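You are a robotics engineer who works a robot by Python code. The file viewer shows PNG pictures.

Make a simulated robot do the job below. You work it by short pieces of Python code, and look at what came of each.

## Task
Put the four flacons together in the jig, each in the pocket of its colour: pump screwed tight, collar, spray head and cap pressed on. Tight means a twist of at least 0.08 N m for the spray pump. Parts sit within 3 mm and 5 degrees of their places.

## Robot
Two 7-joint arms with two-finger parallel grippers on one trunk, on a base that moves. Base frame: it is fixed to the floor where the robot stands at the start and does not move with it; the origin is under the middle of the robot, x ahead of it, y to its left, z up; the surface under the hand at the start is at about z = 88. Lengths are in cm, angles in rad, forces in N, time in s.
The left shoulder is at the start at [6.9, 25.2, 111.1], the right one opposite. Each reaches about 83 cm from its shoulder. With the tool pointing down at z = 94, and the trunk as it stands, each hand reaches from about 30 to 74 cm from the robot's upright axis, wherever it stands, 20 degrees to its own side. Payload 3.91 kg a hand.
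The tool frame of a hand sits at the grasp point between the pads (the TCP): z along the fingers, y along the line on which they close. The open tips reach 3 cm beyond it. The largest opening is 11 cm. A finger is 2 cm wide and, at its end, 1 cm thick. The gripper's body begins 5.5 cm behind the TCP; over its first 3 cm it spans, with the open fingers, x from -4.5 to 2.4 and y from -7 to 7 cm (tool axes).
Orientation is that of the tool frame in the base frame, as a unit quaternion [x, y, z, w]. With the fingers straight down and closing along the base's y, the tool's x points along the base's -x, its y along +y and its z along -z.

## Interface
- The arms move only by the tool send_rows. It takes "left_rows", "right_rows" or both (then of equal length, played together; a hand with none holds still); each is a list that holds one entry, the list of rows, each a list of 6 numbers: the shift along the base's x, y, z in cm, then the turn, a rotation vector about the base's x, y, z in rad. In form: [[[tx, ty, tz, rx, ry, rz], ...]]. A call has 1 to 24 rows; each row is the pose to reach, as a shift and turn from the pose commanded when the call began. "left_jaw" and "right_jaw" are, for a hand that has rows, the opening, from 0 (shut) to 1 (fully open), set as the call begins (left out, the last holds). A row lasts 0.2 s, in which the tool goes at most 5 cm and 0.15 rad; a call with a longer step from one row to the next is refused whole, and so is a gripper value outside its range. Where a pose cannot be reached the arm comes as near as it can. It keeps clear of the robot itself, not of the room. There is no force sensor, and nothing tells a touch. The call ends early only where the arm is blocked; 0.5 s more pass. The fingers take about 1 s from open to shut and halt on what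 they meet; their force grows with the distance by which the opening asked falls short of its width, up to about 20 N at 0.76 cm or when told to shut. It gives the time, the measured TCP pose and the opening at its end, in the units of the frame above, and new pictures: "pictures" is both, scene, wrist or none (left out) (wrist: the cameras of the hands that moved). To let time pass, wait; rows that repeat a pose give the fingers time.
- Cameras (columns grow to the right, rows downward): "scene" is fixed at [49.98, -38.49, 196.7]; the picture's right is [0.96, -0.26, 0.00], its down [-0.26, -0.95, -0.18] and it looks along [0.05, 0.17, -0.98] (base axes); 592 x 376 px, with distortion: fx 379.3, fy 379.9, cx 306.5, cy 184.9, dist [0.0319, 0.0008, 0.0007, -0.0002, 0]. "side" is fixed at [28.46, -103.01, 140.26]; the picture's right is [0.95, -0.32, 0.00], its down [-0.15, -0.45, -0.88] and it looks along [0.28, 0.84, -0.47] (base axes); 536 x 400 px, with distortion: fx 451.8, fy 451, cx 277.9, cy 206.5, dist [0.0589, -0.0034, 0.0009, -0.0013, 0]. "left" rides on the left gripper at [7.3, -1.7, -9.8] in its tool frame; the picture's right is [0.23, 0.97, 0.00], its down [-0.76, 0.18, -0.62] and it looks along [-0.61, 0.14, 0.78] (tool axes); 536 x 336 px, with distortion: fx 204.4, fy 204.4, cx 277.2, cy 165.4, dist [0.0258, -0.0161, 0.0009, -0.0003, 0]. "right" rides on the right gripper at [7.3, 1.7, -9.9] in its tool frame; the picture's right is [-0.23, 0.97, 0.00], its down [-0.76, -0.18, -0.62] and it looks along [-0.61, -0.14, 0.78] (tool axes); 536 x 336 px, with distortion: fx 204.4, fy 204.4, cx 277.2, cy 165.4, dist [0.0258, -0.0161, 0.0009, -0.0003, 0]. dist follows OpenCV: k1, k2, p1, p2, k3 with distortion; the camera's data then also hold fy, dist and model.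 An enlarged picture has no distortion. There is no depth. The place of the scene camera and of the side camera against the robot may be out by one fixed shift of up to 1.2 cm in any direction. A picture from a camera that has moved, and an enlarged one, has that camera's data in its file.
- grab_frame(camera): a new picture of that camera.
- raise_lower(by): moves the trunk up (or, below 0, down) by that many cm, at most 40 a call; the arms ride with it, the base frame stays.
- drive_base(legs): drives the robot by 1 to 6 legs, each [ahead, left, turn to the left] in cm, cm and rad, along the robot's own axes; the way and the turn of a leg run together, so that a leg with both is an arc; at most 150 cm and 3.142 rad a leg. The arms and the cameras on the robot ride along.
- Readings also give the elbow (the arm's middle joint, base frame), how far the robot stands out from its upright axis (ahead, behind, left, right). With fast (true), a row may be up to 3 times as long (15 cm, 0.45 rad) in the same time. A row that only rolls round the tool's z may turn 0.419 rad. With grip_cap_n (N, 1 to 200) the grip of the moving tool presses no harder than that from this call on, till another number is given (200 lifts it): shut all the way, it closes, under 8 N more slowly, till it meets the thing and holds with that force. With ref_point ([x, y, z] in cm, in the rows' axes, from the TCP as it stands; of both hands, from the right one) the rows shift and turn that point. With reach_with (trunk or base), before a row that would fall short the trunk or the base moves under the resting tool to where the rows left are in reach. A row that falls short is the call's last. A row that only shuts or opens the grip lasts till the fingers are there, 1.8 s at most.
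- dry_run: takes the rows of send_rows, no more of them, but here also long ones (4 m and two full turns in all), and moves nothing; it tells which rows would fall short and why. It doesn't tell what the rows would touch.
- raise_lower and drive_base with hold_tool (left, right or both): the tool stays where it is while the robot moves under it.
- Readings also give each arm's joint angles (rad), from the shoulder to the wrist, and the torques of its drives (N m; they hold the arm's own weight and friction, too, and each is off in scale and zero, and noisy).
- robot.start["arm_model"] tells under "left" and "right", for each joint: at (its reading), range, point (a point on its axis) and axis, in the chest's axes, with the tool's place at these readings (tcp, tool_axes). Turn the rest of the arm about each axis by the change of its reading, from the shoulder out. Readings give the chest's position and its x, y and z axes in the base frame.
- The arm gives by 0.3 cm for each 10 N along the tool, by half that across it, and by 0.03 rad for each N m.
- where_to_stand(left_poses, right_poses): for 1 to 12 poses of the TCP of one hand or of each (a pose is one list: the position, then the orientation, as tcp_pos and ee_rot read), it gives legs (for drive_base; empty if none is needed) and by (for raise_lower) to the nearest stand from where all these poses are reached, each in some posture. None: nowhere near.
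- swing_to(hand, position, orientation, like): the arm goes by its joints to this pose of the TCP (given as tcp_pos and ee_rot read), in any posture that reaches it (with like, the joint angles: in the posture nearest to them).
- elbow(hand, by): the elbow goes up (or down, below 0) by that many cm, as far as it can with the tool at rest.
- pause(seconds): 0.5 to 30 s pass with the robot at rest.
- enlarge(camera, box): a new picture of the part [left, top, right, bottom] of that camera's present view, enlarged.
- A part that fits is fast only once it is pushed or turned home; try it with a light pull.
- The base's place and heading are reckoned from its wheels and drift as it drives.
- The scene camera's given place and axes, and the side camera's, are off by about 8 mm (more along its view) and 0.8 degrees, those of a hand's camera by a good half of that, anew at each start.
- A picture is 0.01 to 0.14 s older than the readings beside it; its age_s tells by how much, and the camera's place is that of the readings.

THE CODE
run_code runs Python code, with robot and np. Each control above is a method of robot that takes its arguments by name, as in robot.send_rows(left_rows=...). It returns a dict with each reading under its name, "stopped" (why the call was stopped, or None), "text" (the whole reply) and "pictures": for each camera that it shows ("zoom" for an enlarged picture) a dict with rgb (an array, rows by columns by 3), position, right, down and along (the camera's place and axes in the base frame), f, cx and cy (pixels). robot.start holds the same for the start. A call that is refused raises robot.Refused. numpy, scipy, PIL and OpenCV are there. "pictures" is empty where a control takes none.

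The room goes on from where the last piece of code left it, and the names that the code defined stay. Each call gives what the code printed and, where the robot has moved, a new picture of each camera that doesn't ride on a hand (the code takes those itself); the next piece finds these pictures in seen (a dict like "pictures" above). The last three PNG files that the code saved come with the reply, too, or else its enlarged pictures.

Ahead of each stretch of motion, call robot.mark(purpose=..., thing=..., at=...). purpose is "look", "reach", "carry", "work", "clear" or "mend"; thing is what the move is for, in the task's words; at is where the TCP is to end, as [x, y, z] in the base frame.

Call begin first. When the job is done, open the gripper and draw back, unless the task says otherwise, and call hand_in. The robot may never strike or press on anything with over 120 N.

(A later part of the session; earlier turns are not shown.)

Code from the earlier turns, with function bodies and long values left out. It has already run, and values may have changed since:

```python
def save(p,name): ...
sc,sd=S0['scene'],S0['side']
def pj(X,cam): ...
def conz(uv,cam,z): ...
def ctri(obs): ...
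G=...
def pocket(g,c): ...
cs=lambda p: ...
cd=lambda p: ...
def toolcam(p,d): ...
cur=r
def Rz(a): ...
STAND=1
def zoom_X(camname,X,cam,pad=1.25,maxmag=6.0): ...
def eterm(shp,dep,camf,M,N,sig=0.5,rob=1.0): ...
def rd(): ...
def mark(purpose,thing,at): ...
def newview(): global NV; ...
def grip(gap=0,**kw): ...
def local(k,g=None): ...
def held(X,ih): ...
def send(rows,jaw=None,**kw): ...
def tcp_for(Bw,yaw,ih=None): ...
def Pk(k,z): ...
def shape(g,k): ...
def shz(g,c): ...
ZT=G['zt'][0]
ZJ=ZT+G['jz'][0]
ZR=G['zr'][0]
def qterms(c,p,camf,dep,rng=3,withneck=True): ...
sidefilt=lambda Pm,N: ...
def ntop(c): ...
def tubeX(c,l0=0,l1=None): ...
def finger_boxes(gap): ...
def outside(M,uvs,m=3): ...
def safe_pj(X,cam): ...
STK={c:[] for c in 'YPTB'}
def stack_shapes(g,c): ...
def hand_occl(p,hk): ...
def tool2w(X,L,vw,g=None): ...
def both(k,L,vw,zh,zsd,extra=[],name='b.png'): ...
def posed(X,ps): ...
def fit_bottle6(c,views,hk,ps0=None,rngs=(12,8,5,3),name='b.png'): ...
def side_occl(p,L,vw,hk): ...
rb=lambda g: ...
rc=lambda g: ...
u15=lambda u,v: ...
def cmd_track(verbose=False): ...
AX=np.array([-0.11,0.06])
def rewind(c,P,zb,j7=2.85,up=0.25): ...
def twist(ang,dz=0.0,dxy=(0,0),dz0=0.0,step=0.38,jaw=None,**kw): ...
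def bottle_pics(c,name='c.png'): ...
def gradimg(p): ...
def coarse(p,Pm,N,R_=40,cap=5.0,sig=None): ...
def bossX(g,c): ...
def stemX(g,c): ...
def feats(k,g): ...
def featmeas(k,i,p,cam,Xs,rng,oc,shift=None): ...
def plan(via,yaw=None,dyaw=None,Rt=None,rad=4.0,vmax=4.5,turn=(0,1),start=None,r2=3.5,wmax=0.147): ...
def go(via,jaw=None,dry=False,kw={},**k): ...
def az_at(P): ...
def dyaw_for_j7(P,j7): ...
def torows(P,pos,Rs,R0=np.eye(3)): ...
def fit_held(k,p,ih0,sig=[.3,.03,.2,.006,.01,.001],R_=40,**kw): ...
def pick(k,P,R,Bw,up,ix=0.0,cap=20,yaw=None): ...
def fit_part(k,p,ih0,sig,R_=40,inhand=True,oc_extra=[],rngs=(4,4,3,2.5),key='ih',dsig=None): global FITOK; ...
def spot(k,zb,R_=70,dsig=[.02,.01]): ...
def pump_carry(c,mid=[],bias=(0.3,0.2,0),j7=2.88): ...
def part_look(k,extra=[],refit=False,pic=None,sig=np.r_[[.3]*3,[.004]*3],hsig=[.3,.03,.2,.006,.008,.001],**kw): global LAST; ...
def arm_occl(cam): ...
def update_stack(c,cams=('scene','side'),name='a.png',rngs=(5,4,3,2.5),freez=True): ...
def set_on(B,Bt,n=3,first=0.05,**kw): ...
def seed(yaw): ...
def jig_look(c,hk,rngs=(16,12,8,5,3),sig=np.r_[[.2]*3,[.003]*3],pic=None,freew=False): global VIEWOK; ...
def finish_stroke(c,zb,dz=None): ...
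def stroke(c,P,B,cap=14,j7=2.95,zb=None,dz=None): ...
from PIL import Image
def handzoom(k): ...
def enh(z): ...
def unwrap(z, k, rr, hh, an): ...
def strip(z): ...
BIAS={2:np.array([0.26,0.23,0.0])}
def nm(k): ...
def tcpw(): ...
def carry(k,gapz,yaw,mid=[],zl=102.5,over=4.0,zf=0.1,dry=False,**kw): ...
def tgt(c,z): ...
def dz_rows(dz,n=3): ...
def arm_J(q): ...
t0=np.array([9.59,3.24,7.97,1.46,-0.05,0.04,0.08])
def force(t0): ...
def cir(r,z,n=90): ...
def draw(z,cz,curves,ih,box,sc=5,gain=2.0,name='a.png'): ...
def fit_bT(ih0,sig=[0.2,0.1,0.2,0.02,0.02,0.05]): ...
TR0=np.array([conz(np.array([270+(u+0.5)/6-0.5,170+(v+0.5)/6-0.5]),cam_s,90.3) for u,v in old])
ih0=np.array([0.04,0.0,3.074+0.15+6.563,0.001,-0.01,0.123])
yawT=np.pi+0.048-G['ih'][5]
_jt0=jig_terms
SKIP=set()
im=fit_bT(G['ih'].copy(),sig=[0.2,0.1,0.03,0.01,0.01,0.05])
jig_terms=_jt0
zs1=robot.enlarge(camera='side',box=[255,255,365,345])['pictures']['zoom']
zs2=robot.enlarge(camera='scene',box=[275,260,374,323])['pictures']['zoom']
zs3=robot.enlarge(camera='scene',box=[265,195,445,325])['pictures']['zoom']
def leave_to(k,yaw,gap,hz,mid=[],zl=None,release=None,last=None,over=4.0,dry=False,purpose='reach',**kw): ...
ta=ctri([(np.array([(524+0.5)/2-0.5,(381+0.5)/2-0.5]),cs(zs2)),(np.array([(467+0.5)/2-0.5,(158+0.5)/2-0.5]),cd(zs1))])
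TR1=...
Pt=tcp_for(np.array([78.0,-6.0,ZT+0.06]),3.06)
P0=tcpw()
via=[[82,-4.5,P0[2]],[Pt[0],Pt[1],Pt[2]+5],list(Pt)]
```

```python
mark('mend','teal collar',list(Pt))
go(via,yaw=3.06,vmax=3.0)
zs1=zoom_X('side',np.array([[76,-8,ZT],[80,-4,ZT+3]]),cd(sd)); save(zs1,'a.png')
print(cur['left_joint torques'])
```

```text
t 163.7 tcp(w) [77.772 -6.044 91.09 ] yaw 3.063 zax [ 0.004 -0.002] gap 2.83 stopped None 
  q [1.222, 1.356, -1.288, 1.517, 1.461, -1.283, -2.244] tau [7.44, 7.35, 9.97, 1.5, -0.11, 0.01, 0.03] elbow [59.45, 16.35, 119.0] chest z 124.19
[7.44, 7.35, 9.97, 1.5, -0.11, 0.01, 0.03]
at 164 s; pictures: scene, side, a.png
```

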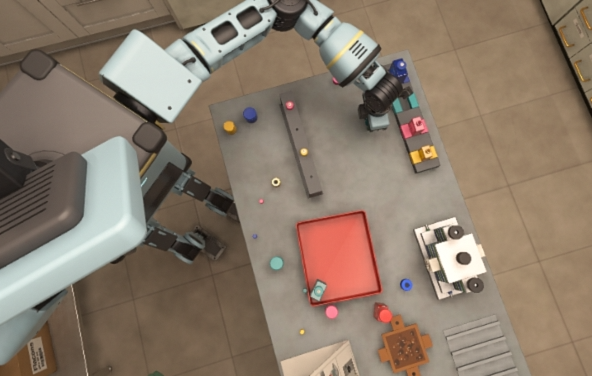

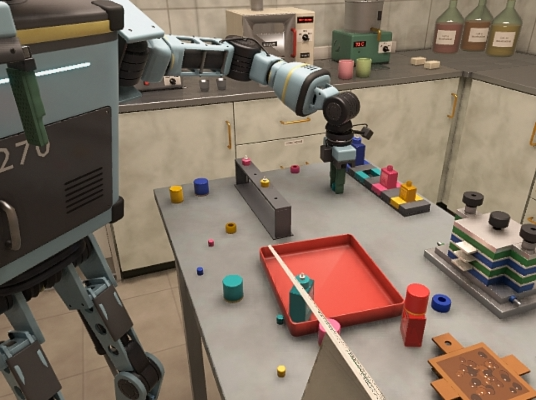

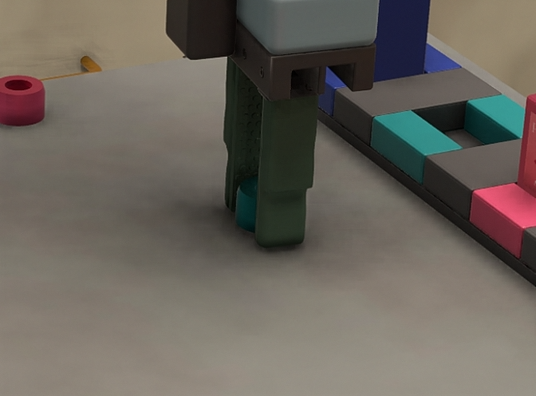

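```python
send(dz_rows(-0.3,1))
Pn,Rn=rd(); G['colT']=np.array([Pn[0]+0.09+0.15,Pn[1]+0.15])
G['pT']=np.array([51.068,-48.685])
P0=tcpw(); H=Pk('pT',101.8)
mark('clear','teal collar',[P0[0],P0[1],96]); grip(4.4); assert cur['left_finger_gap']>4
via=[[P0[0],P0[1],99.0],[62,-32,104.5],[H[0],H[1],105.0],list(H)]
go(via,yaw=2.71,dry=True)
mark('mend','teal flacon',[H[0],H[1],98.1])
go(via,yaw=2.71,jaw=4.4)
print(cur['left_finger_gap'])
dp=G['dpT'].copy()
P,R,Bw=spot('pT',94.72)
```

```text
t 164.1 tcp(w) [77.871 -5.943 90.94 ] yaw 3.061 zax [ 0.006 -0.002] gap 2.83 stopped None 
  q [1.22, 1.354, -1.288, 1.515, 1.461, -1.279, -2.244] tau [6.42, 5.93, 8.87, 1.04, -0.04, 0.17, 0.05] elbow [59.45, 16.35, 119.0] chest z 124.2
t 164.7 tcp(w) [77.852 -5.993 90.94 ] yaw 3.061 zax [ 0.006 -0.002] gap 4.36 stopped None 
  q [1.22, 1.354, -1.286, 1.515, 1.461, -1.281, -2.244] tau [6.27, 6.57, 7.55, 1.24, -0.2, -0.14, 0.02] elbow [59.45, 16.35, 119.0] chest z 124.19
17 rows: every row is in reach
t 168.4 tcp(w) [ 51.266 -48.605 101.21 ] yaw 2.716 zax [0.002 0.002] gap 4.41 stopped None 
  q [1.59, 0.265, -1.34, 1.309, 1.328, -1.684, -1.745] tau [14.68, -0.44, 10.07, 2.24, -0.09, 0.03, 0.06] elbow [56.1, -18.66, 117.31] chest z 124.21
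4.41
part in tool [-0.134  0.387  6.405  0.001  0.001 -0.   ] [0.022 0.006 0.047] dims [1.225 1.307] shift [12. 17.] 4.7 209 0.13 ok
seen at [ 50.736 -48.836  94.773] expected [ 51.068 -48.685  94.72 ] tool [ 51.014 -48.542 101.178]
at 168 s; pictures: scene, side, b.png
```

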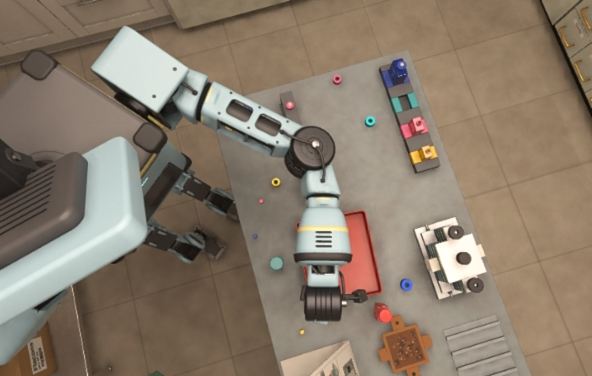

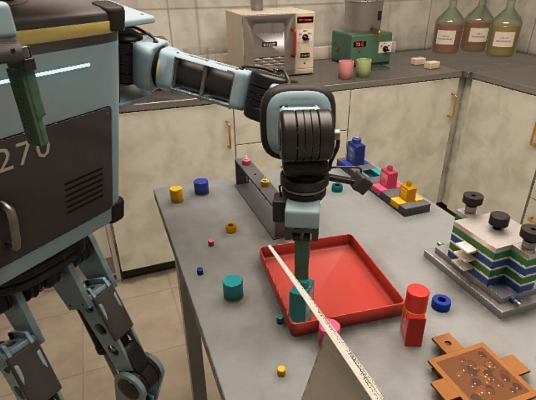

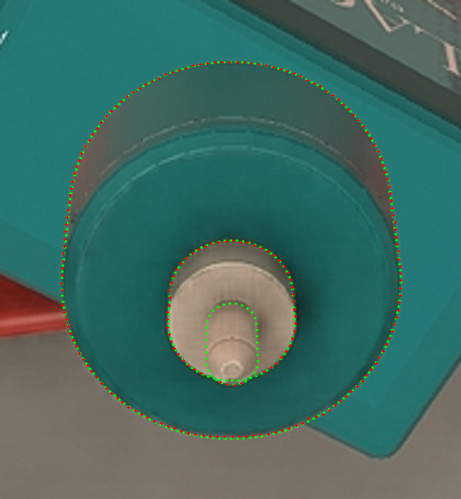

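```python
pick('pT',P,R,Bw,0.3,ix=AX[0],cap=20); print(FITOK,G['ih'])
G['ihpump']=G['ih'].copy()
def fit_bT(ih0,sig=[0.2,0.1,0.03,0.01,0.01,0.05]):
    Lh=robot.grab_frame(camera='left')['pictures']['left']; cam0=toolcam(Lh,G['c_left'])
    zb2=zoom_X('left',held(local('bT'),ih0),cam0)
    return fit_part('bT',zb2,ih0,sig,R_=12,oc_extra=[held(local('pT'),G['ihpump'])])
i=G['ihpump']
im=fit_bT(np.array([i[0],i[1],i[2]+0.13+6.563,0,0,-0.26])); im.save('a.png'); print(FITOK)
```

```text
t 169.6 tcp(w) [ 50.82  -48.882  98.43 ] yaw 2.716 zax [0.002 0.002] gap 4.41 stopped None 
  q [1.55, 0.25, -1.358, 1.279, 1.295, -1.641, -1.758] tau [14.28, -0.78, 9.4, 2.48, -0.06, -0.01, 0.04] elbow [55.24, -19.08, 116.33] chest z 124.21
t 170.3 tcp(w) [ 50.82  -48.882  98.42 ] yaw 2.716 zax [0.004 0.001] gap 2.34 stopped None 
  q [1.55, 0.25, -1.358, 1.281, 1.293, -1.641, -1.756] tau [14.69, -0.87, 9.8, 2.78, -0.04, 0.03, 0.07] elbow [55.24, -19.08, 116.33] chest z 124.21
part in tool [-0.126  0.03   3.619 -0.003  0.009 -0.   ] [0.011 0.005 0.02 ] dims [1.225 1.307] shift [ 0. -9.] 4.6 166 0.16 ok
True [-0.126  0.03   3.619 -0.003  0.009 -0.   ]
part in tool [-0.139  0.021 10.316  0.009  0.003 -0.243] [0.032 0.009 0.03 ] dims [1.369 2.282 6.563] shift [0. 0.] 3.9 76 0.58 BAD
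False
at 170 s; pictures: scene, side, c.png, a.png
```

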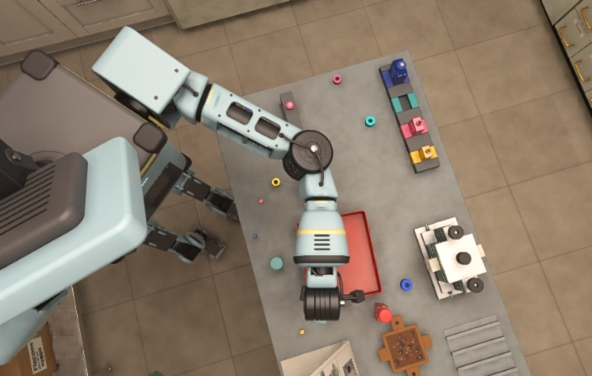

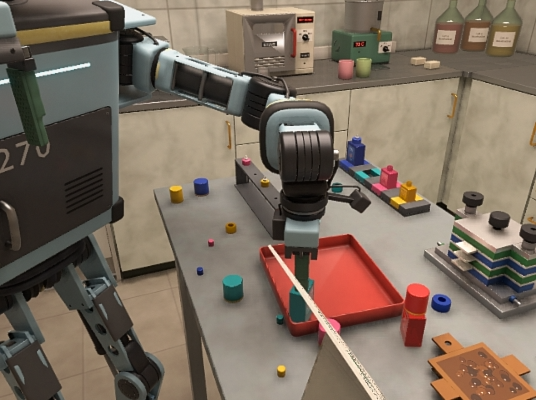

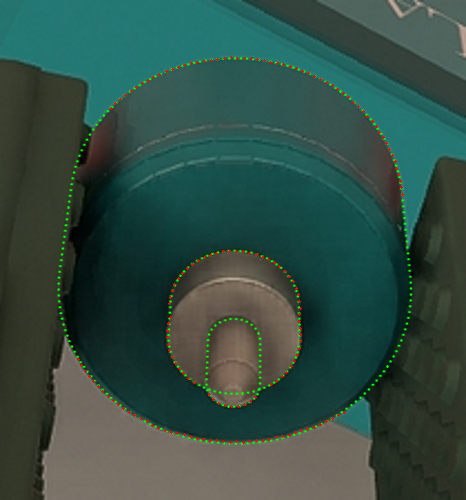

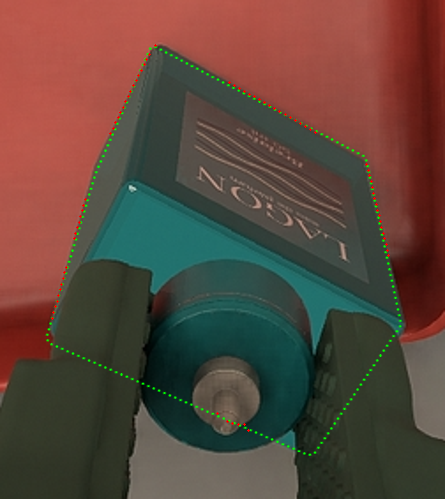

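```python
mark('mend','teal flacon',[89.2,-3.1,98.6])
P0=tcpw()
go([[P0[0],P0[1],103.0],[P0[0]+3,P0[1]+4.5,106.5]],yaw=2.716,vmax=2.5)
im=fit_bT(G['ih'].copy()); im.save('a.png'); print(FITOK)
```

```text
t 172.2 tcp(w) [ 54.089 -44.33  106.52 ] yaw 2.716 zax [0.002 0.002] gap 2.34 stopped None 
  q [1.653, 0.405, -1.295, 1.447, 1.407, -1.77, -1.744] tau [14.52, -0.3, 10.01, 1.89, -0.11, 0.06, 0.09] elbow [58.87, -15.19, 119.79] chest z 124.26
part in tool [-0.121  0.026 10.308  0.016  0.009 -0.229] [0.023 0.01  0.028] dims [1.369 2.282 6.563] shift [-1. -1.] 3.8 71 0.57 BAD
False
at 172 s; pictures: scene, side, a.png
```

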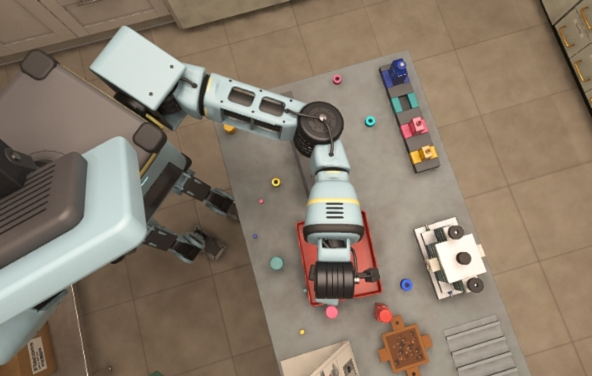

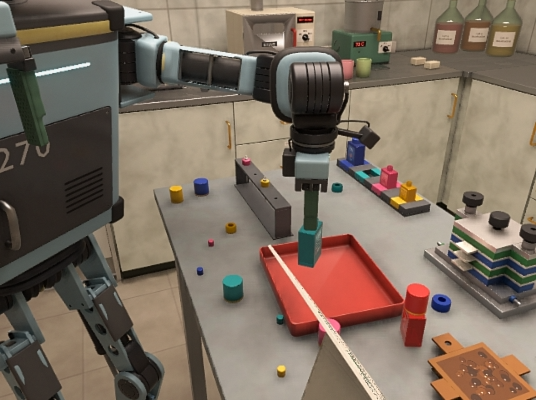

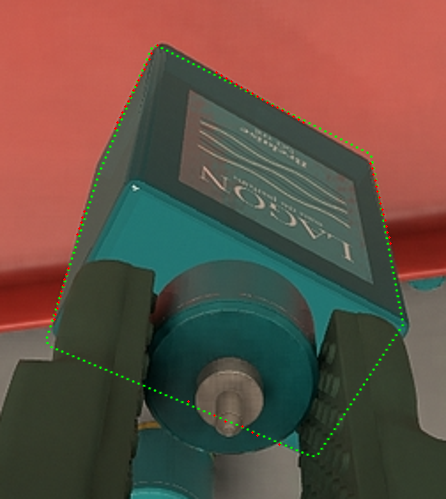

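```python
i=G['ihpump']
im=fit_bT(np.array([-0.125,0.025,10.31,0.0,0.005,-0.24]),sig=[0.2,0.1,0.03,0.003,0.004,0.05]); print(G['ih'])
yawT=np.pi+0.048-G['ih'][5]
Pt=tcp_for(np.r_[pocket(G,'T'),ZJ+0.7],yawT)-BIAS[2]
via=[[80,-7,107.5],[Pt[0],Pt[1],106.5],list(Pt)]
go(via,yaw=yawT,dry=True,vmax=3.5)
go(via,yaw=yawT,vmax=3.5,turn=(0.0,0.8))
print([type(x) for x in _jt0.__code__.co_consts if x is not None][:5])
import dis
L,vw=newview()
im=fit_bT(G['ih'].copy(),sig=[0.2,0.1,0.03,0.003,0.004,0.05]); im.save('a.png')
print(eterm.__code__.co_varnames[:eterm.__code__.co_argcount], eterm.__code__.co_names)
```

```text
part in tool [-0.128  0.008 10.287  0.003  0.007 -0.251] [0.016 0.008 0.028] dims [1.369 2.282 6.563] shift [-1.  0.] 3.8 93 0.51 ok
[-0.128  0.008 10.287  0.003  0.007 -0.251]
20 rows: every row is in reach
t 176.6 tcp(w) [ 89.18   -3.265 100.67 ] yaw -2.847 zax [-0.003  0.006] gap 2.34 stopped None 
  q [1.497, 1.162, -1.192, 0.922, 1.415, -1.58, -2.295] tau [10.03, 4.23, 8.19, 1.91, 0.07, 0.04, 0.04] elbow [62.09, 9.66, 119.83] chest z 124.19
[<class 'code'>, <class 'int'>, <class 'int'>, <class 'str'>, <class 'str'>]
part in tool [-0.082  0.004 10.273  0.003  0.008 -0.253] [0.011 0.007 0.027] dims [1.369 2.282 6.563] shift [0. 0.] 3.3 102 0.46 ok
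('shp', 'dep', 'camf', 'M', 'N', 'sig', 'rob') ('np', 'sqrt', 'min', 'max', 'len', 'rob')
at 177 s; pictures: scene, side, a.png
```

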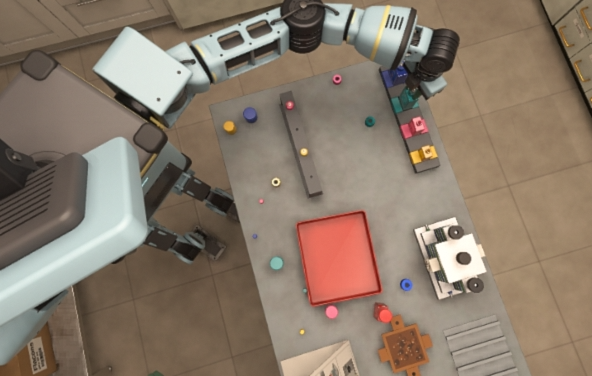

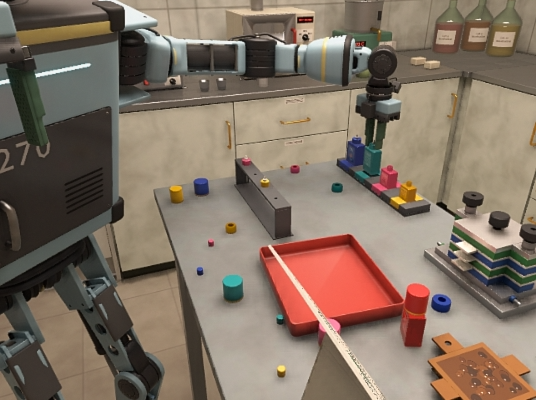

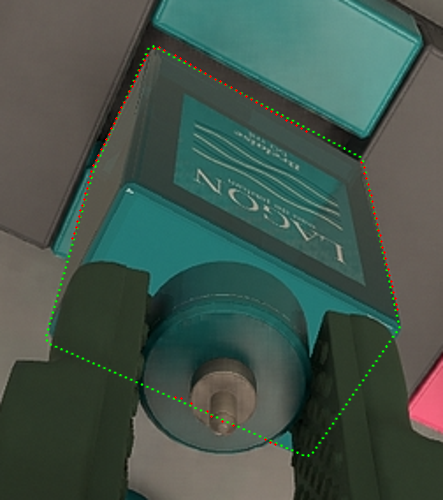

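```python
def jig_terms(zs,vw,hk,rng):
    return _jt0({k:v for k,v in zs.items() if k not in SKIP},vw,hk,rng)
SKIP={'qT'}
P,B,Ro=part_look('bT'); print(VIEWOK,FITOK,pocket(G,'T'),B[2]-ZJ)
```

```text
v77 [-0.002 -0.453 -0.388 -0.01  -0.003 -0.002] seed [-0.131 -0.526 -0.362] inliers 269 298 ok [('jrB', 37, 0.23), ('jrT', 66, 0.12), ('jlP', 15, 0.13), ('jrP', 70, 0.2), ('jlY', 37, 0.43), ('jrY', 66, 0.16), ('qY', 85, 0.65), ('qP', 102, 0.31), ('qB', 91, 0.74)]
tool [ 89.582  -3.012 100.622] yaw -2.8453 | part bottom [89.366 -3.009 90.351] axis [ 0.005 -0.002] yaw -3.0986 | target - part [0.04  0.076]
bottom above shoulder -4.475
True True [89.406 -2.933] 0.5110870586861012
at 177 s; pictures: b.png
```

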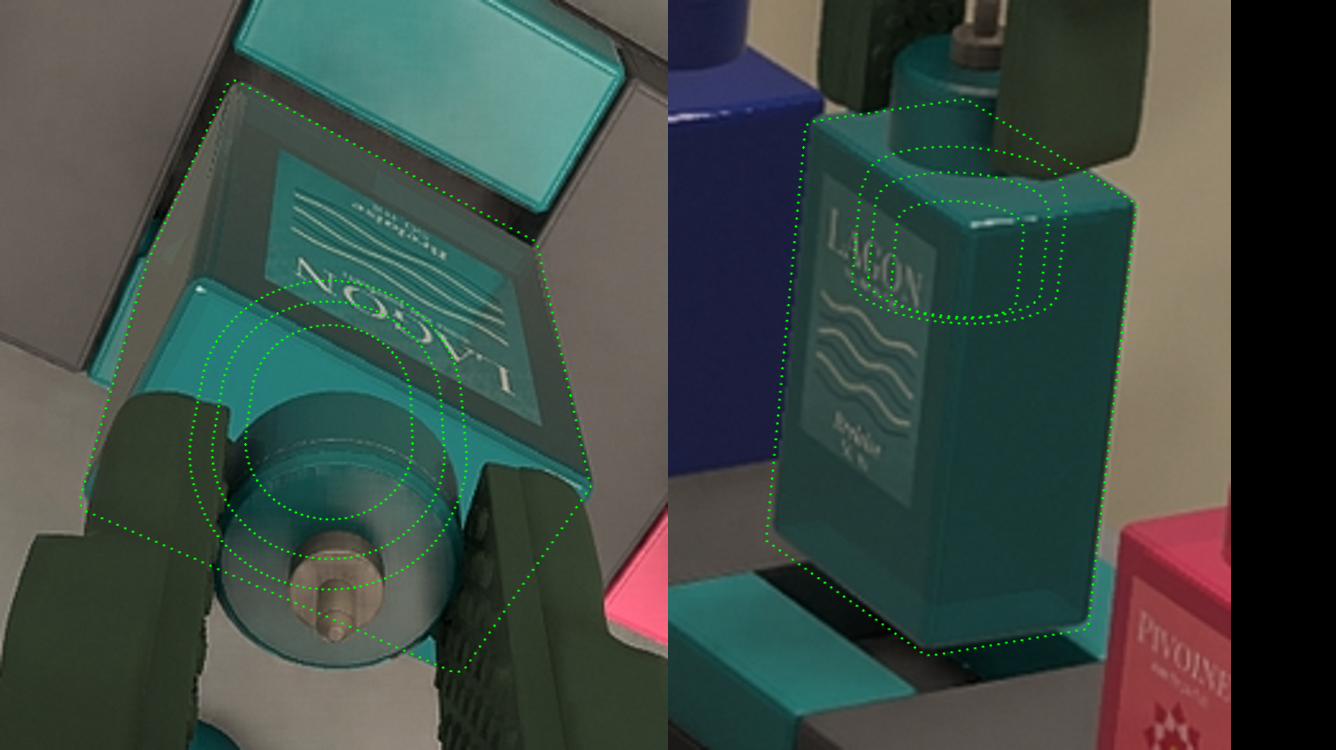

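```python
pk=pocket(G,'T'); zf=shz(G,'T')-G['dbT'][2]; print(zf)
Bt=np.r_[B[:2]+0.7*(pk-B[:2]),zf-0.05]
set_on(B,Bt,n=6)
im=fit_bT(G['ih'].copy(),sig=[0.2,0.1,0.1,0.003,0.004,0.05])
P,B,Ro=part_look('bT'); print(VIEWOK,FITOK,'foot above floor',B[2]-zf)
force(t0)
```

```text
88.2628786820035
t 178.3 tcp(w) [89.151 -3.336 98.62 ] yaw -2.843 zax [0.001 0.004] gap 2.34 stopped None 
  q [1.452, 1.159, -1.19, 0.915, 1.424, -1.534, -2.293] tau [9.42, 4.44, 7.94, 1.45, 0.06, -0.35, -0.03] elbow [61.93, 9.38, 119.11] chest z 124.19
part in tool [-0.243 -0.062 10.241  0.     0.009 -0.236] [0.032 0.008 0.075] dims [1.369 2.282 6.563] shift [-3.  5.] 2.9 91 0.3 ok
v78 [ 0.051 -0.452 -0.22  -0.008 -0.002 -0.003] seed [-0.081 -0.499 -0.372] inliers 251 287 ok [('jrB', 39, 0.28), ('jrT', 67, 0.14), ('jrP', 71, 0.06), ('jlY', 40, 0.16), ('jrY', 70, 0.33), ('qY', 87, 0.76), ('qP', 97, 0.3), ('qB', 96, 0.47)]
tool [89.494 -2.955 98.561] yaw -2.8414 | part bottom [89.144 -2.948 88.323] axis [ 0.001 -0.004] yaw -3.0777 | target - part [0.263 0.015]
bottom above shoulder -6.503
True True foot above floor 0.060111841164243174
force est [ 2.8  0.5 -0.7] by j1,j3 0.3 0.1
at 178 s; pictures: scene, side, b.png
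```

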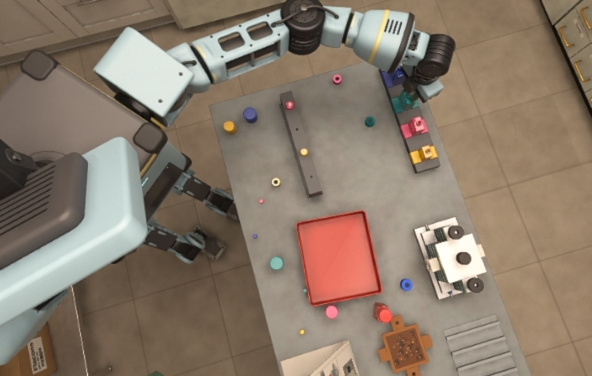

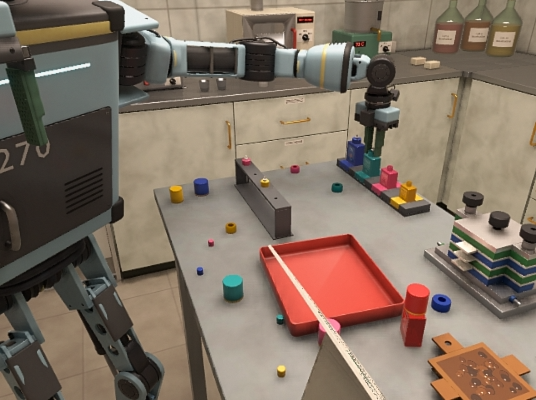

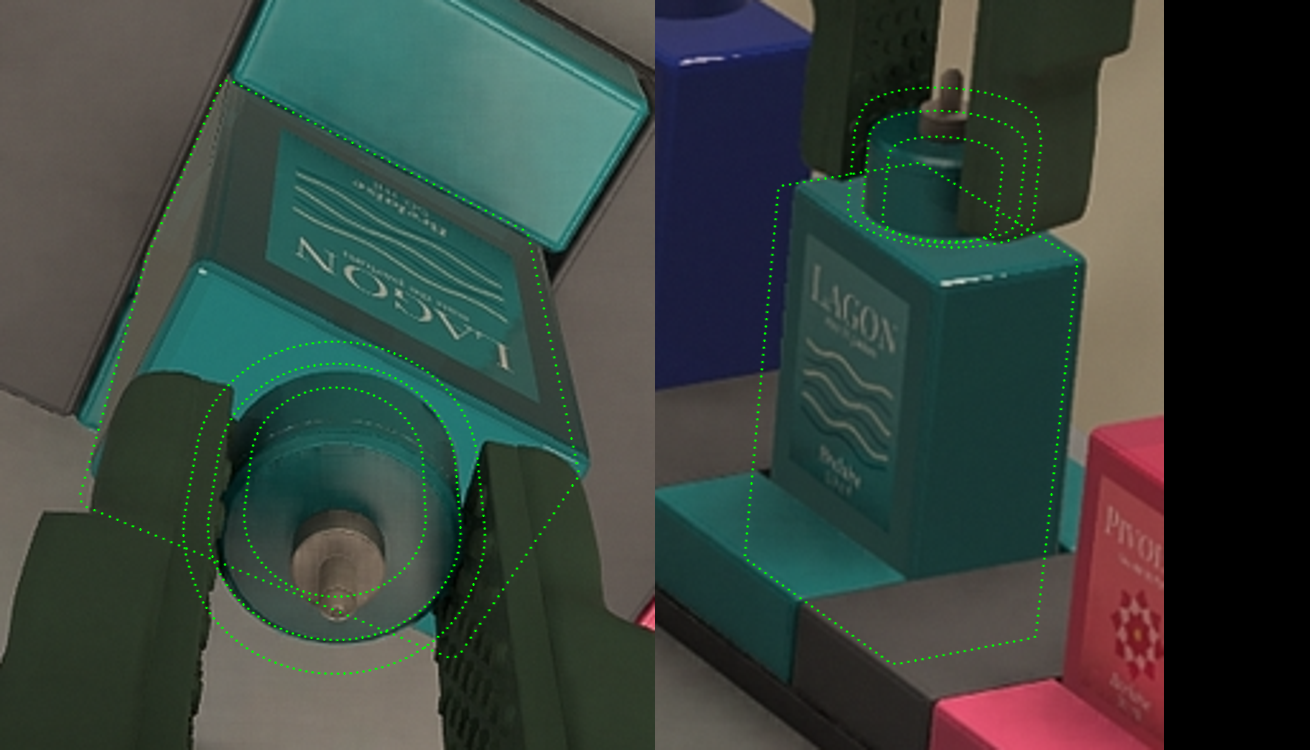

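```python
SKIP=set(); STK['T']=[]; G['ih']=G['ihpump'].copy()
P,B,Ro=part_look('pT',refit=True); za=LAST[2]; print(VIEWOK,FITOK)
mark('mend','teal spray pump',list(P))
grip(0,grip_cap_n=14)
twist(-0.6,dz=-0.1)
P,B,Ro=part_look('pT',refit=True); zb_=LAST[2]; print(VIEWOK,FITOK)
Image.fromarray(np.vstack([np.clip((z['rgb'][60:150,180:360].astype(float)-10)*2.5,0,255).astype(np.uint8) for z in (za,zb_)])).resize((180*6,180*6),Image.BICUBIC).save('a.png')
print(za['cx'],zb_['cx'])
```

```text
v79 [ 0.044 -0.439 -0.217 -0.008 -0.002 -0.003] seed [-0.045 -0.486 -0.33 ] inliers 250 287 ok [('jrB', 42, 0.24), ('jrT', 67, 0.11), ('jrP', 71, 0.17), ('jlY', 40, 0.28), ('jrY', 70, 0.4), ('qY', 88, 0.84), ('qP', 96, 0.32), ('qT', 37, 0.21), ('qB', 93, 0.51)]
part in tool [-0.131  0.034  3.648 -0.005  0.028 -0.   ] [0.009 0.004 0.017] dims [1.225 1.307] shift [1. 1.] 4.4 193 0.21 ok
tool [89.488 -2.955 98.561] yaw -2.8414 | part bottom [89.34  -3.019 94.915] axis [-0.016 -0.015] yaw -2.8416 | target - part [0.066 0.086]
bottom above shoulder 0.089
True True
t 179.0 tcp(w) [89.111 -3.316 98.61 ] yaw -2.843 zax [-0.002  0.002] gap 2.38 stopped None 
  q [1.45, 1.161, -1.189, 0.918, 1.426, -1.532, -2.292] tau [9.89, 4.45, 7.62, 1.68, -0.1, -0.28, 0.08] elbow [61.69, 9.67, 119.11] chest z 124.19
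t 180.0 tcp(w) [89.14  -3.226 98.47 ] yaw 2.838 zax [-0.001  0.006] gap 2.39 stopped None 
  q [1.442, 1.154, -1.176, 0.911, 1.414, -1.539, -2.897] tau [10.24, 3.72, 7.68, 1.71, 0.02, 0.18, -0.02] elbow [61.81, 9.25, 118.84] chest z 124.19
v80 [-0.304 -0.481 -0.123 -0.009  0.003 -0.001] seed [-0.311 -0.417 -0.259] inliers 367 400 ok [('jlB', 11, 0.18), ('jrB', 74, 0.3), ('jrT', 109, 0.23), ('jlP', 11, 0.33), ('jrP', 80, 0.46), ('jlY', 45, 0.16), ('jrY', 81, 0.62), ('qY', 78, 1.07), ('qP', 104, 0.59), ('qT', 33, 0.62), ('qB', 76, 1.03)]
part in tool [ 0.019  0.039  3.614 -0.006  0.017  0.   ] [0.009 0.004 0.017] dims [1.225 1.307] shift [ 4. -8.] 4.6 194 0.23 ok
tool [89.438 -2.979 98.492] yaw 2.8394 | part bottom [89.407 -3.003 94.878] axis [-0.008 -0.006] yaw 2.8393 | target - part [-0.001  0.069]
bottom above shoulder 0.052
True True
281.9 281.8
at 180 s; pictures: scene, side, b.png, a.png
```

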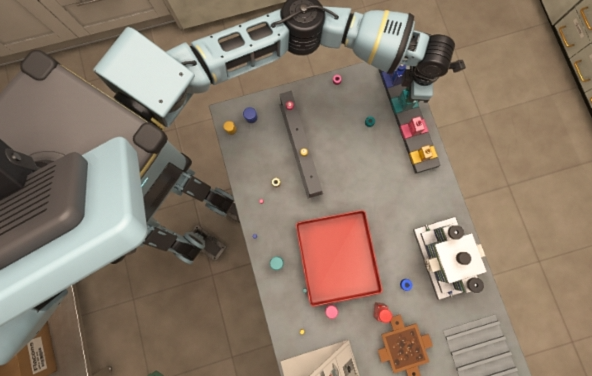

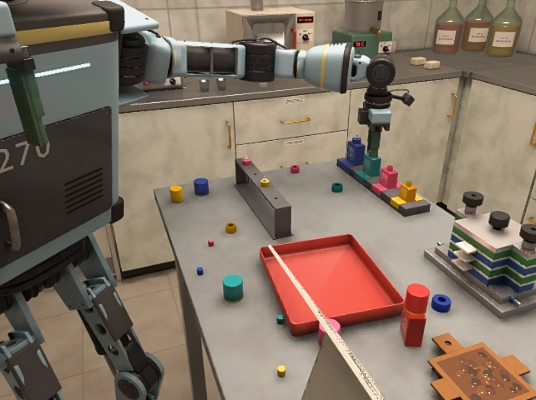

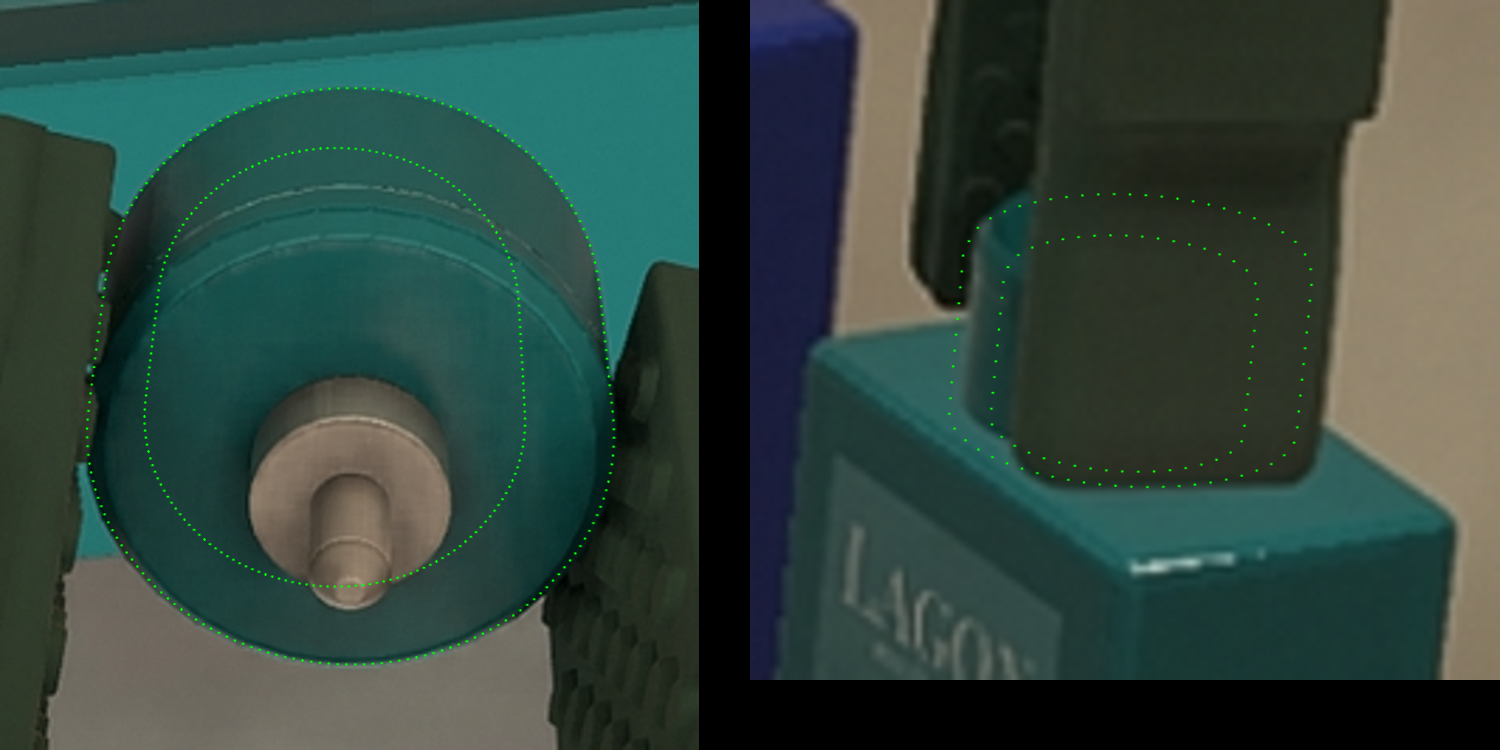

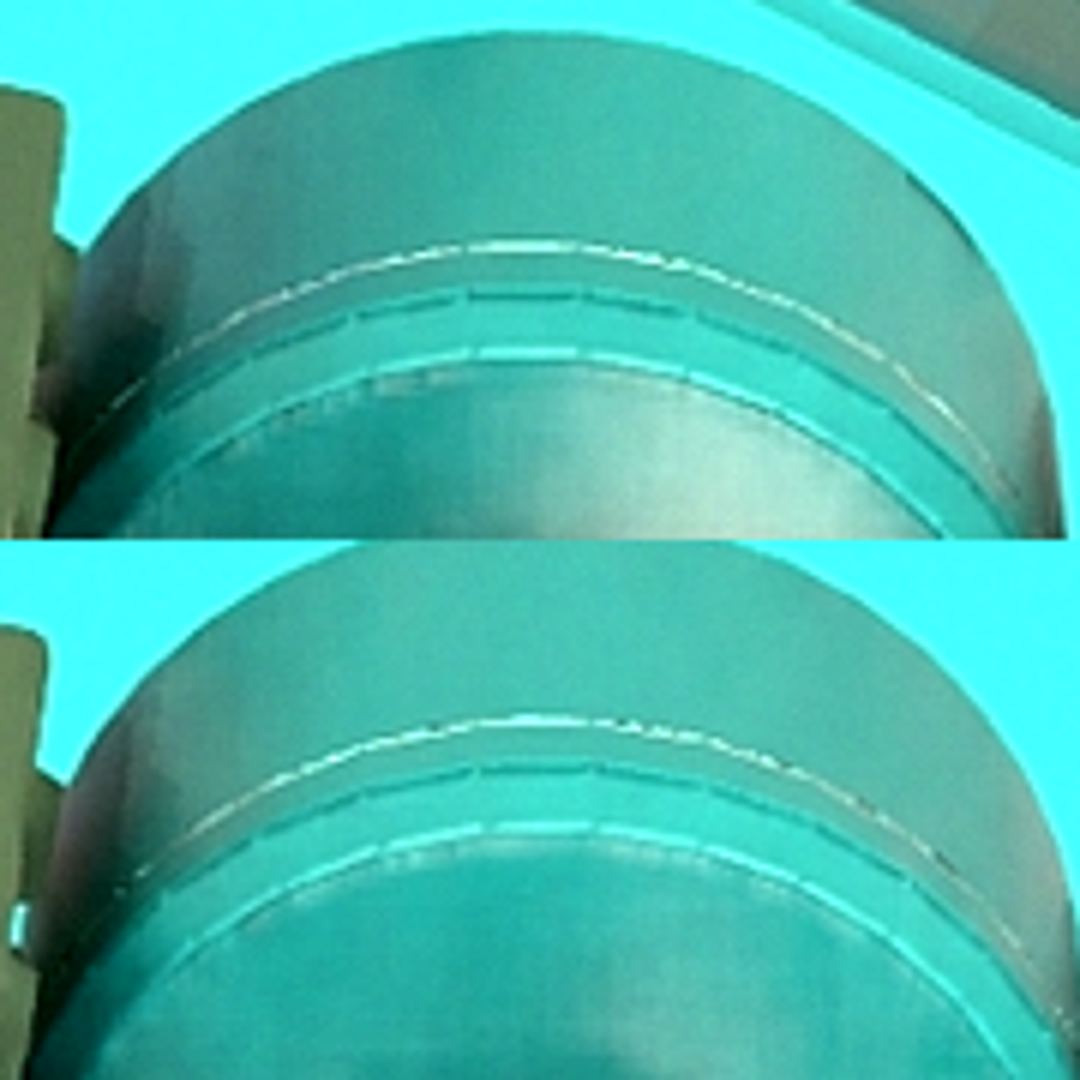

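```python
STK['T']=[('pT',0.13)]
k='colT'
# refresh the collar's place from the fixed cameras
zq=zoom_X('scene',shape(G,k),cs(sc)); m=(zq['rgb'][...,1].astype(int)-zq['rgb'][...,0])>40
from scipy import ndimage as ndi
lab,n=ndi.label(m); cy,cx=np.array(ndi.center_of_mass(m,lab,lab[int(pj(shape(G,k),cs(zq))[:,1].mean()),int(pj(shape(G,k),cs(zq))[:,0].mean())+20] or 1))
print(G[k],conz(np.array([cx,cy]),cs(zq),ZT+1.0))
leave_to(k,2.95,4.5,94.8,release=4.4,last='pT',zl=102.5,over=4.5,dry=True)
leave_to(k,2.95,4.5,94.8,release=4.4,last='pT',zl=102.5,over=4.5,purpose='mend',vmax=3.0)
P,R,Bw=spot(k,ZT)
update_stack('T')
```

```text
[78.111 -5.793] [78.069 -5.7   88.684]
7 rows: every row is in reach
t 180.7 tcp(w) [89.13  -3.266 98.43 ] yaw 2.836 zax [-0.001  0.006] gap 4.38 stopped None 
  q [1.442, 1.155, -1.176, 0.915, 1.414, -1.539, -2.896] tau [10.52, 4.85, 8.23, 1.41, -0.06, -0.07, 0.15] elbow [61.81, 9.25, 118.84] chest z 124.19
t 183.0 tcp(w) [78.079 -5.849 94.9  ] yaw 2.947 zax [0.007 0.005] gap 4.5 stopped None 
  q [1.269, 1.382, -1.244, 1.546, 1.473, -1.377, -2.361] tau [7.21, 7.02, 10.74, 1.09, -0.07, -0.02, 0.12] elbow [59.23, 16.88, 119.81] chest z 124.21
part in tool [-0.272  0.192  7.114  0.007 -0.005 -0.   ] [0.022 0.006 0.046] dims [1.455 1.607] shift [ 5. 18.] 4.4 340 0.23 ok
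seen at [77.747 -5.909 87.732] expected [78.111 -5.793 87.684] tool [78.002 -5.817 94.849]
T flacon - pocket [ 0.045 -0.014 -0.026] top part pT [ 0.006 -0.001  0.157] [0.018 0.026 0.019]
at 183 s; pictures: scene, side, b.png, a.png
```

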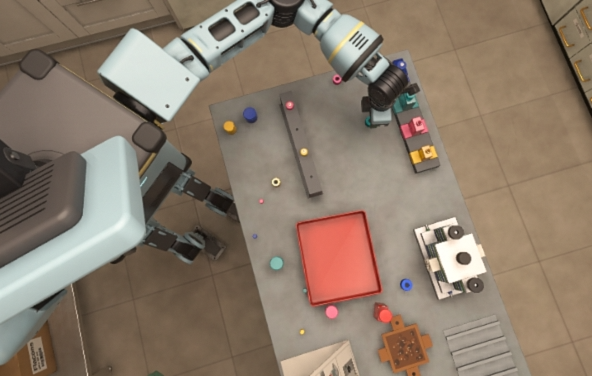

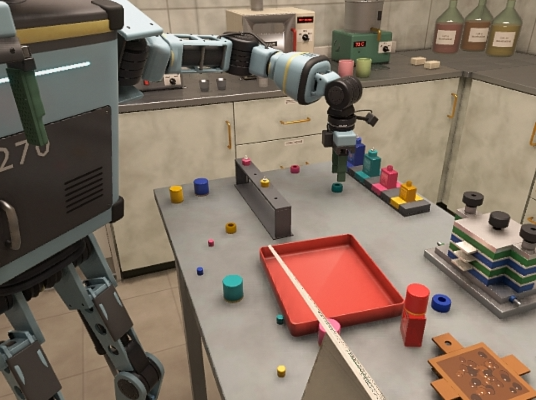

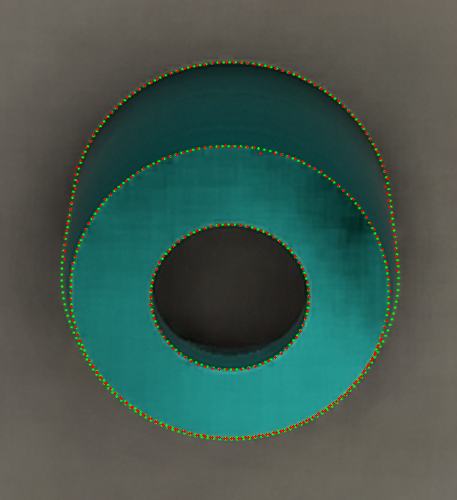

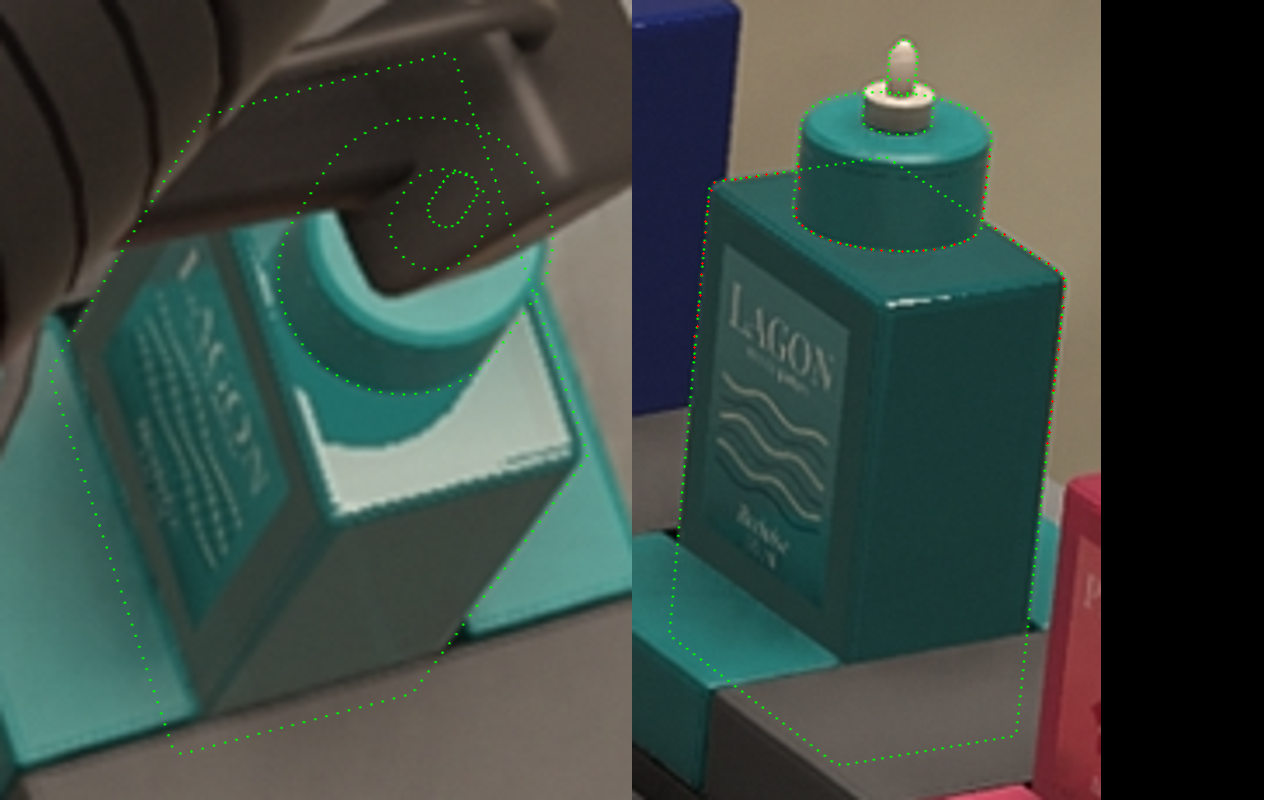

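```python
assert FITOK
pick(k,P,R,Bw,0.35,ix=0.0,cap=20); assert FITOK
BIAS[2]=np.array([0.33,0.22,-0.08])
carry('colT',0.13+1.3+0.5,2.95,over=4.0,zl=103.5,vmax=3.5)
P,B,Ro=part_look('colT',refit=True); print(VIEWOK,FITOK)
```

```text
t 184.1 tcp(w) [77.918 -5.742 91.11 ] yaw 2.957 zax [0.006 0.005] gap 4.5 stopped None 
  q [1.204, 1.354, -1.269, 1.51, 1.456, -1.29, -2.356] tau [7.61, 6.89, 10.24, 1.0, -0.11, 0.09, -0.02] elbow [59.09, 16.2, 118.73] chest z 124.21
t 185.1 tcp(w) [77.928 -5.762 91.1  ] yaw 2.953 zax [0.006 0.005] gap 2.85 stopped None 
  q [1.204, 1.353, -1.269, 1.51, 1.456, -1.288, -2.358] tau [7.58, 7.44, 9.93, 1.56, -0.01, -0.08, 0.04] elbow [59.13, 16.34, 119.03] chest z 124.21
part in tool [-0.019  0.022  3.267  0.004 -0.002  0.   ] [0.01  0.005 0.015] dims [1.455 1.607] shift [-1.  3.] 4.1 303 0.23 ok
[[ 77.93  -5.76 103.5 ]
 [ 89.14  -3.15 104.1 ]
 [ 89.14  -3.15 100.1 ]]
t 187.4 tcp(w) [ 89.11   -3.256 100.19 ] yaw 2.949 zax [ 0.004 -0.   ] gap 2.85 stopped None 
  q [1.464, 1.166, -1.176, 0.93, 1.414, -1.56, -2.779] tau [10.15, 4.83, 8.89, 2.01, 0.06, 0.04, 0.08] elbow [61.78, 10.08, 119.78] chest z 124.19
v83 [-0.256 -0.406 -0.265 -0.011 -0.001 -0.003] seed [-0.266 -0.44  -0.266] inliers 354 387 ok [('jlB', 9, 0.12), ('jrB', 74, 0.33), ('jrT', 100, 0.29), ('jlP', 14, 0.4), ('jrP', 78, 0.43), ('jlY', 47, 0.38), ('jrY', 81, 0.52), ('qY', 89, 1.0), ('qP', 104, 0.49), ('qT', 44, 0.28), ('qB', 73, 1.02)]
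part in tool [-0.005  0.02   3.253  0.004 -0.001  0.   ] [0.01  0.005 0.014] dims [1.455 1.607] shift [0. 0.] 3.9 306 0.24 ok
tool [89.461 -2.99  99.992] yaw 2.9498 | part bottom [89.43  -3.007 96.74 ] axis [0.008 0.003] yaw 2.9498 | target - part [0.021 0.059]
bottom above shoulder 1.914
True True
at 187 s; pictures: scene, side, c.png, b.png
```

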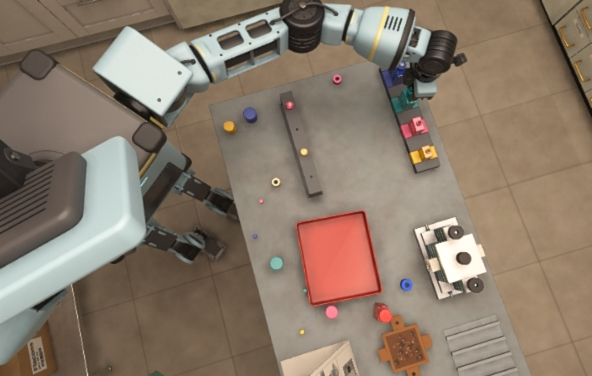

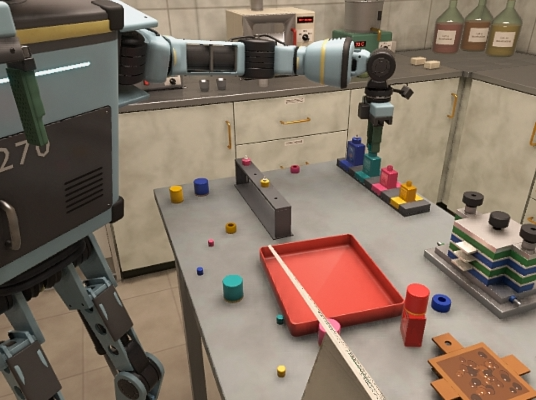

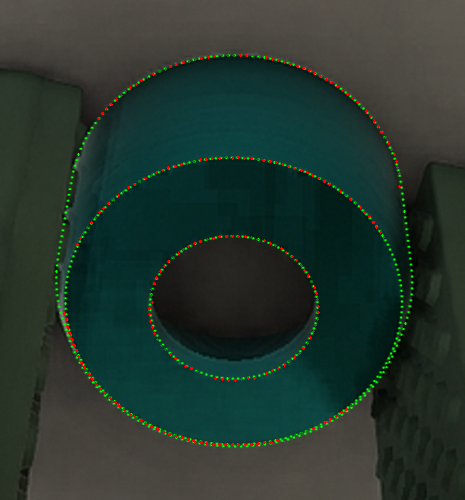

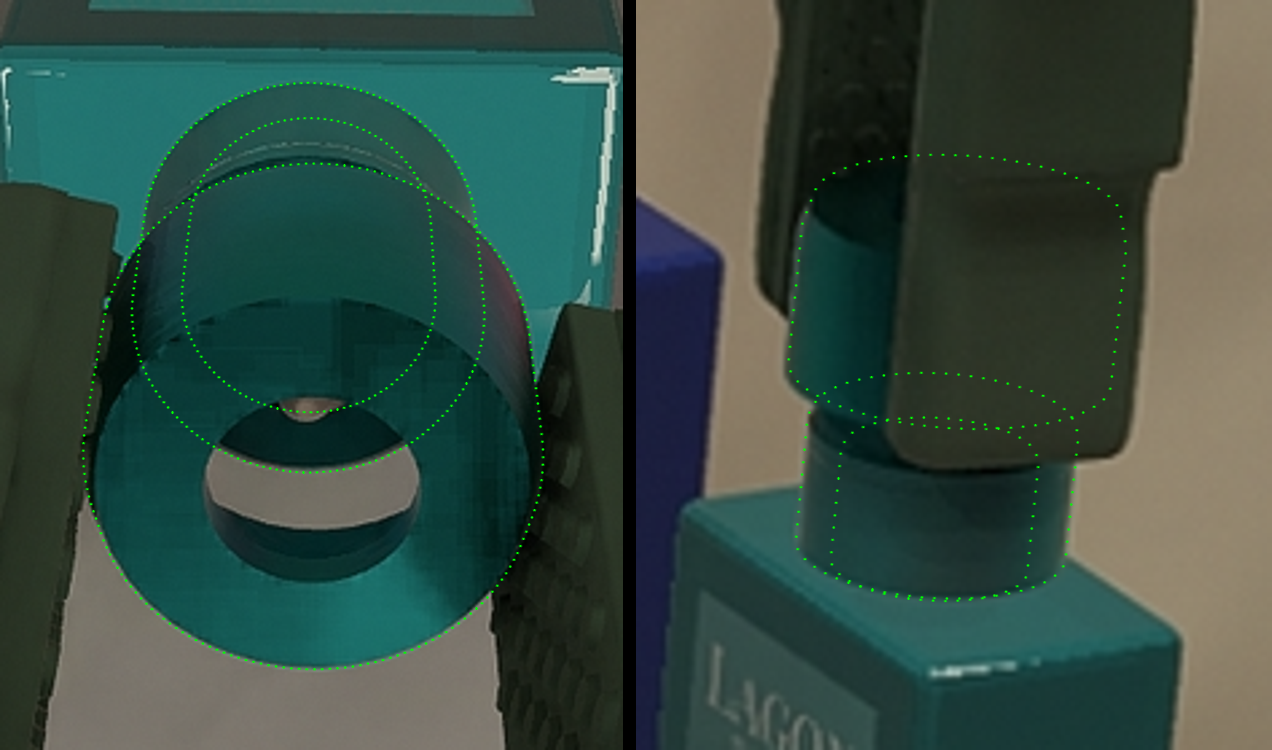

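```python
def press_on(k,B,zs,over=1.1,gain=0.7,n=4,npress=3):
    c=k[-1]; q=G['q'+c]; d=np.r_[gain*(q[:2]-B[:2]),shz(G,c)+zs-B[2]]
    Rw=Rz(G['w%d'%STAND][2]); d=Rw.T@d
    e=np.linspace(0,1,n+1)[1:]
    rows=[[d[0],d[1],-0.05,0,0,0]] if np.linalg.norm(d[:2])>0.02 else []
    rows+=[[d[0],d[1],d[2]*x,0,0,0] for x in e]+[[d[0],d[1],d[2]-over*(i+1)/npress,0,0,0] for i in range(npress)]
    global T0; T0=np.array(cur['left_joint torques'])
    P0=tcpw(); mark('work',nm(k),[P0[0]+d[0],P0[1]+d[1],P0[2]+d[2]])
    send([list(map(float,r)) for r in rows]); return force(T0)
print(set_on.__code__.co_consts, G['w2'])
press_on('colT',B,0.2,over=1.15)
P,B,Ro=part_look('colT',refit=True); print(VIEWOK,FITOK)
```

```text
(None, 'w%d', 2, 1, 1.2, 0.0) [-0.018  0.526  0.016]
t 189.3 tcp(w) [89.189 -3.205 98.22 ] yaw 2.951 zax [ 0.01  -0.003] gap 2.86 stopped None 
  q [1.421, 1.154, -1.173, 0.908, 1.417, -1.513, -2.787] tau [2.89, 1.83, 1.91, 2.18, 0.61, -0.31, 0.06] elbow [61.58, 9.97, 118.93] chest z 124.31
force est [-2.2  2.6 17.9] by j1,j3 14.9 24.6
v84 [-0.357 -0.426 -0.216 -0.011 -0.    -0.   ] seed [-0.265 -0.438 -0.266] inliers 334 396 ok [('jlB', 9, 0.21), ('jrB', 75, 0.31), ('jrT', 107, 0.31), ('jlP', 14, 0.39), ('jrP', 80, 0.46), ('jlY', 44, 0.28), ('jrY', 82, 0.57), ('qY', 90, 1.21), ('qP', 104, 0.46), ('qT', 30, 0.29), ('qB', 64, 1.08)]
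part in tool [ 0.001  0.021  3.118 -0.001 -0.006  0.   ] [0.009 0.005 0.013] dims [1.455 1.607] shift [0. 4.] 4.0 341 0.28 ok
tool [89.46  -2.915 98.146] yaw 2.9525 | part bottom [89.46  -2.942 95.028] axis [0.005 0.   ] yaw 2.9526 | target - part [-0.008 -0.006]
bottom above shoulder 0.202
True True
at 189 s; pictures: scene, side, b.png
```

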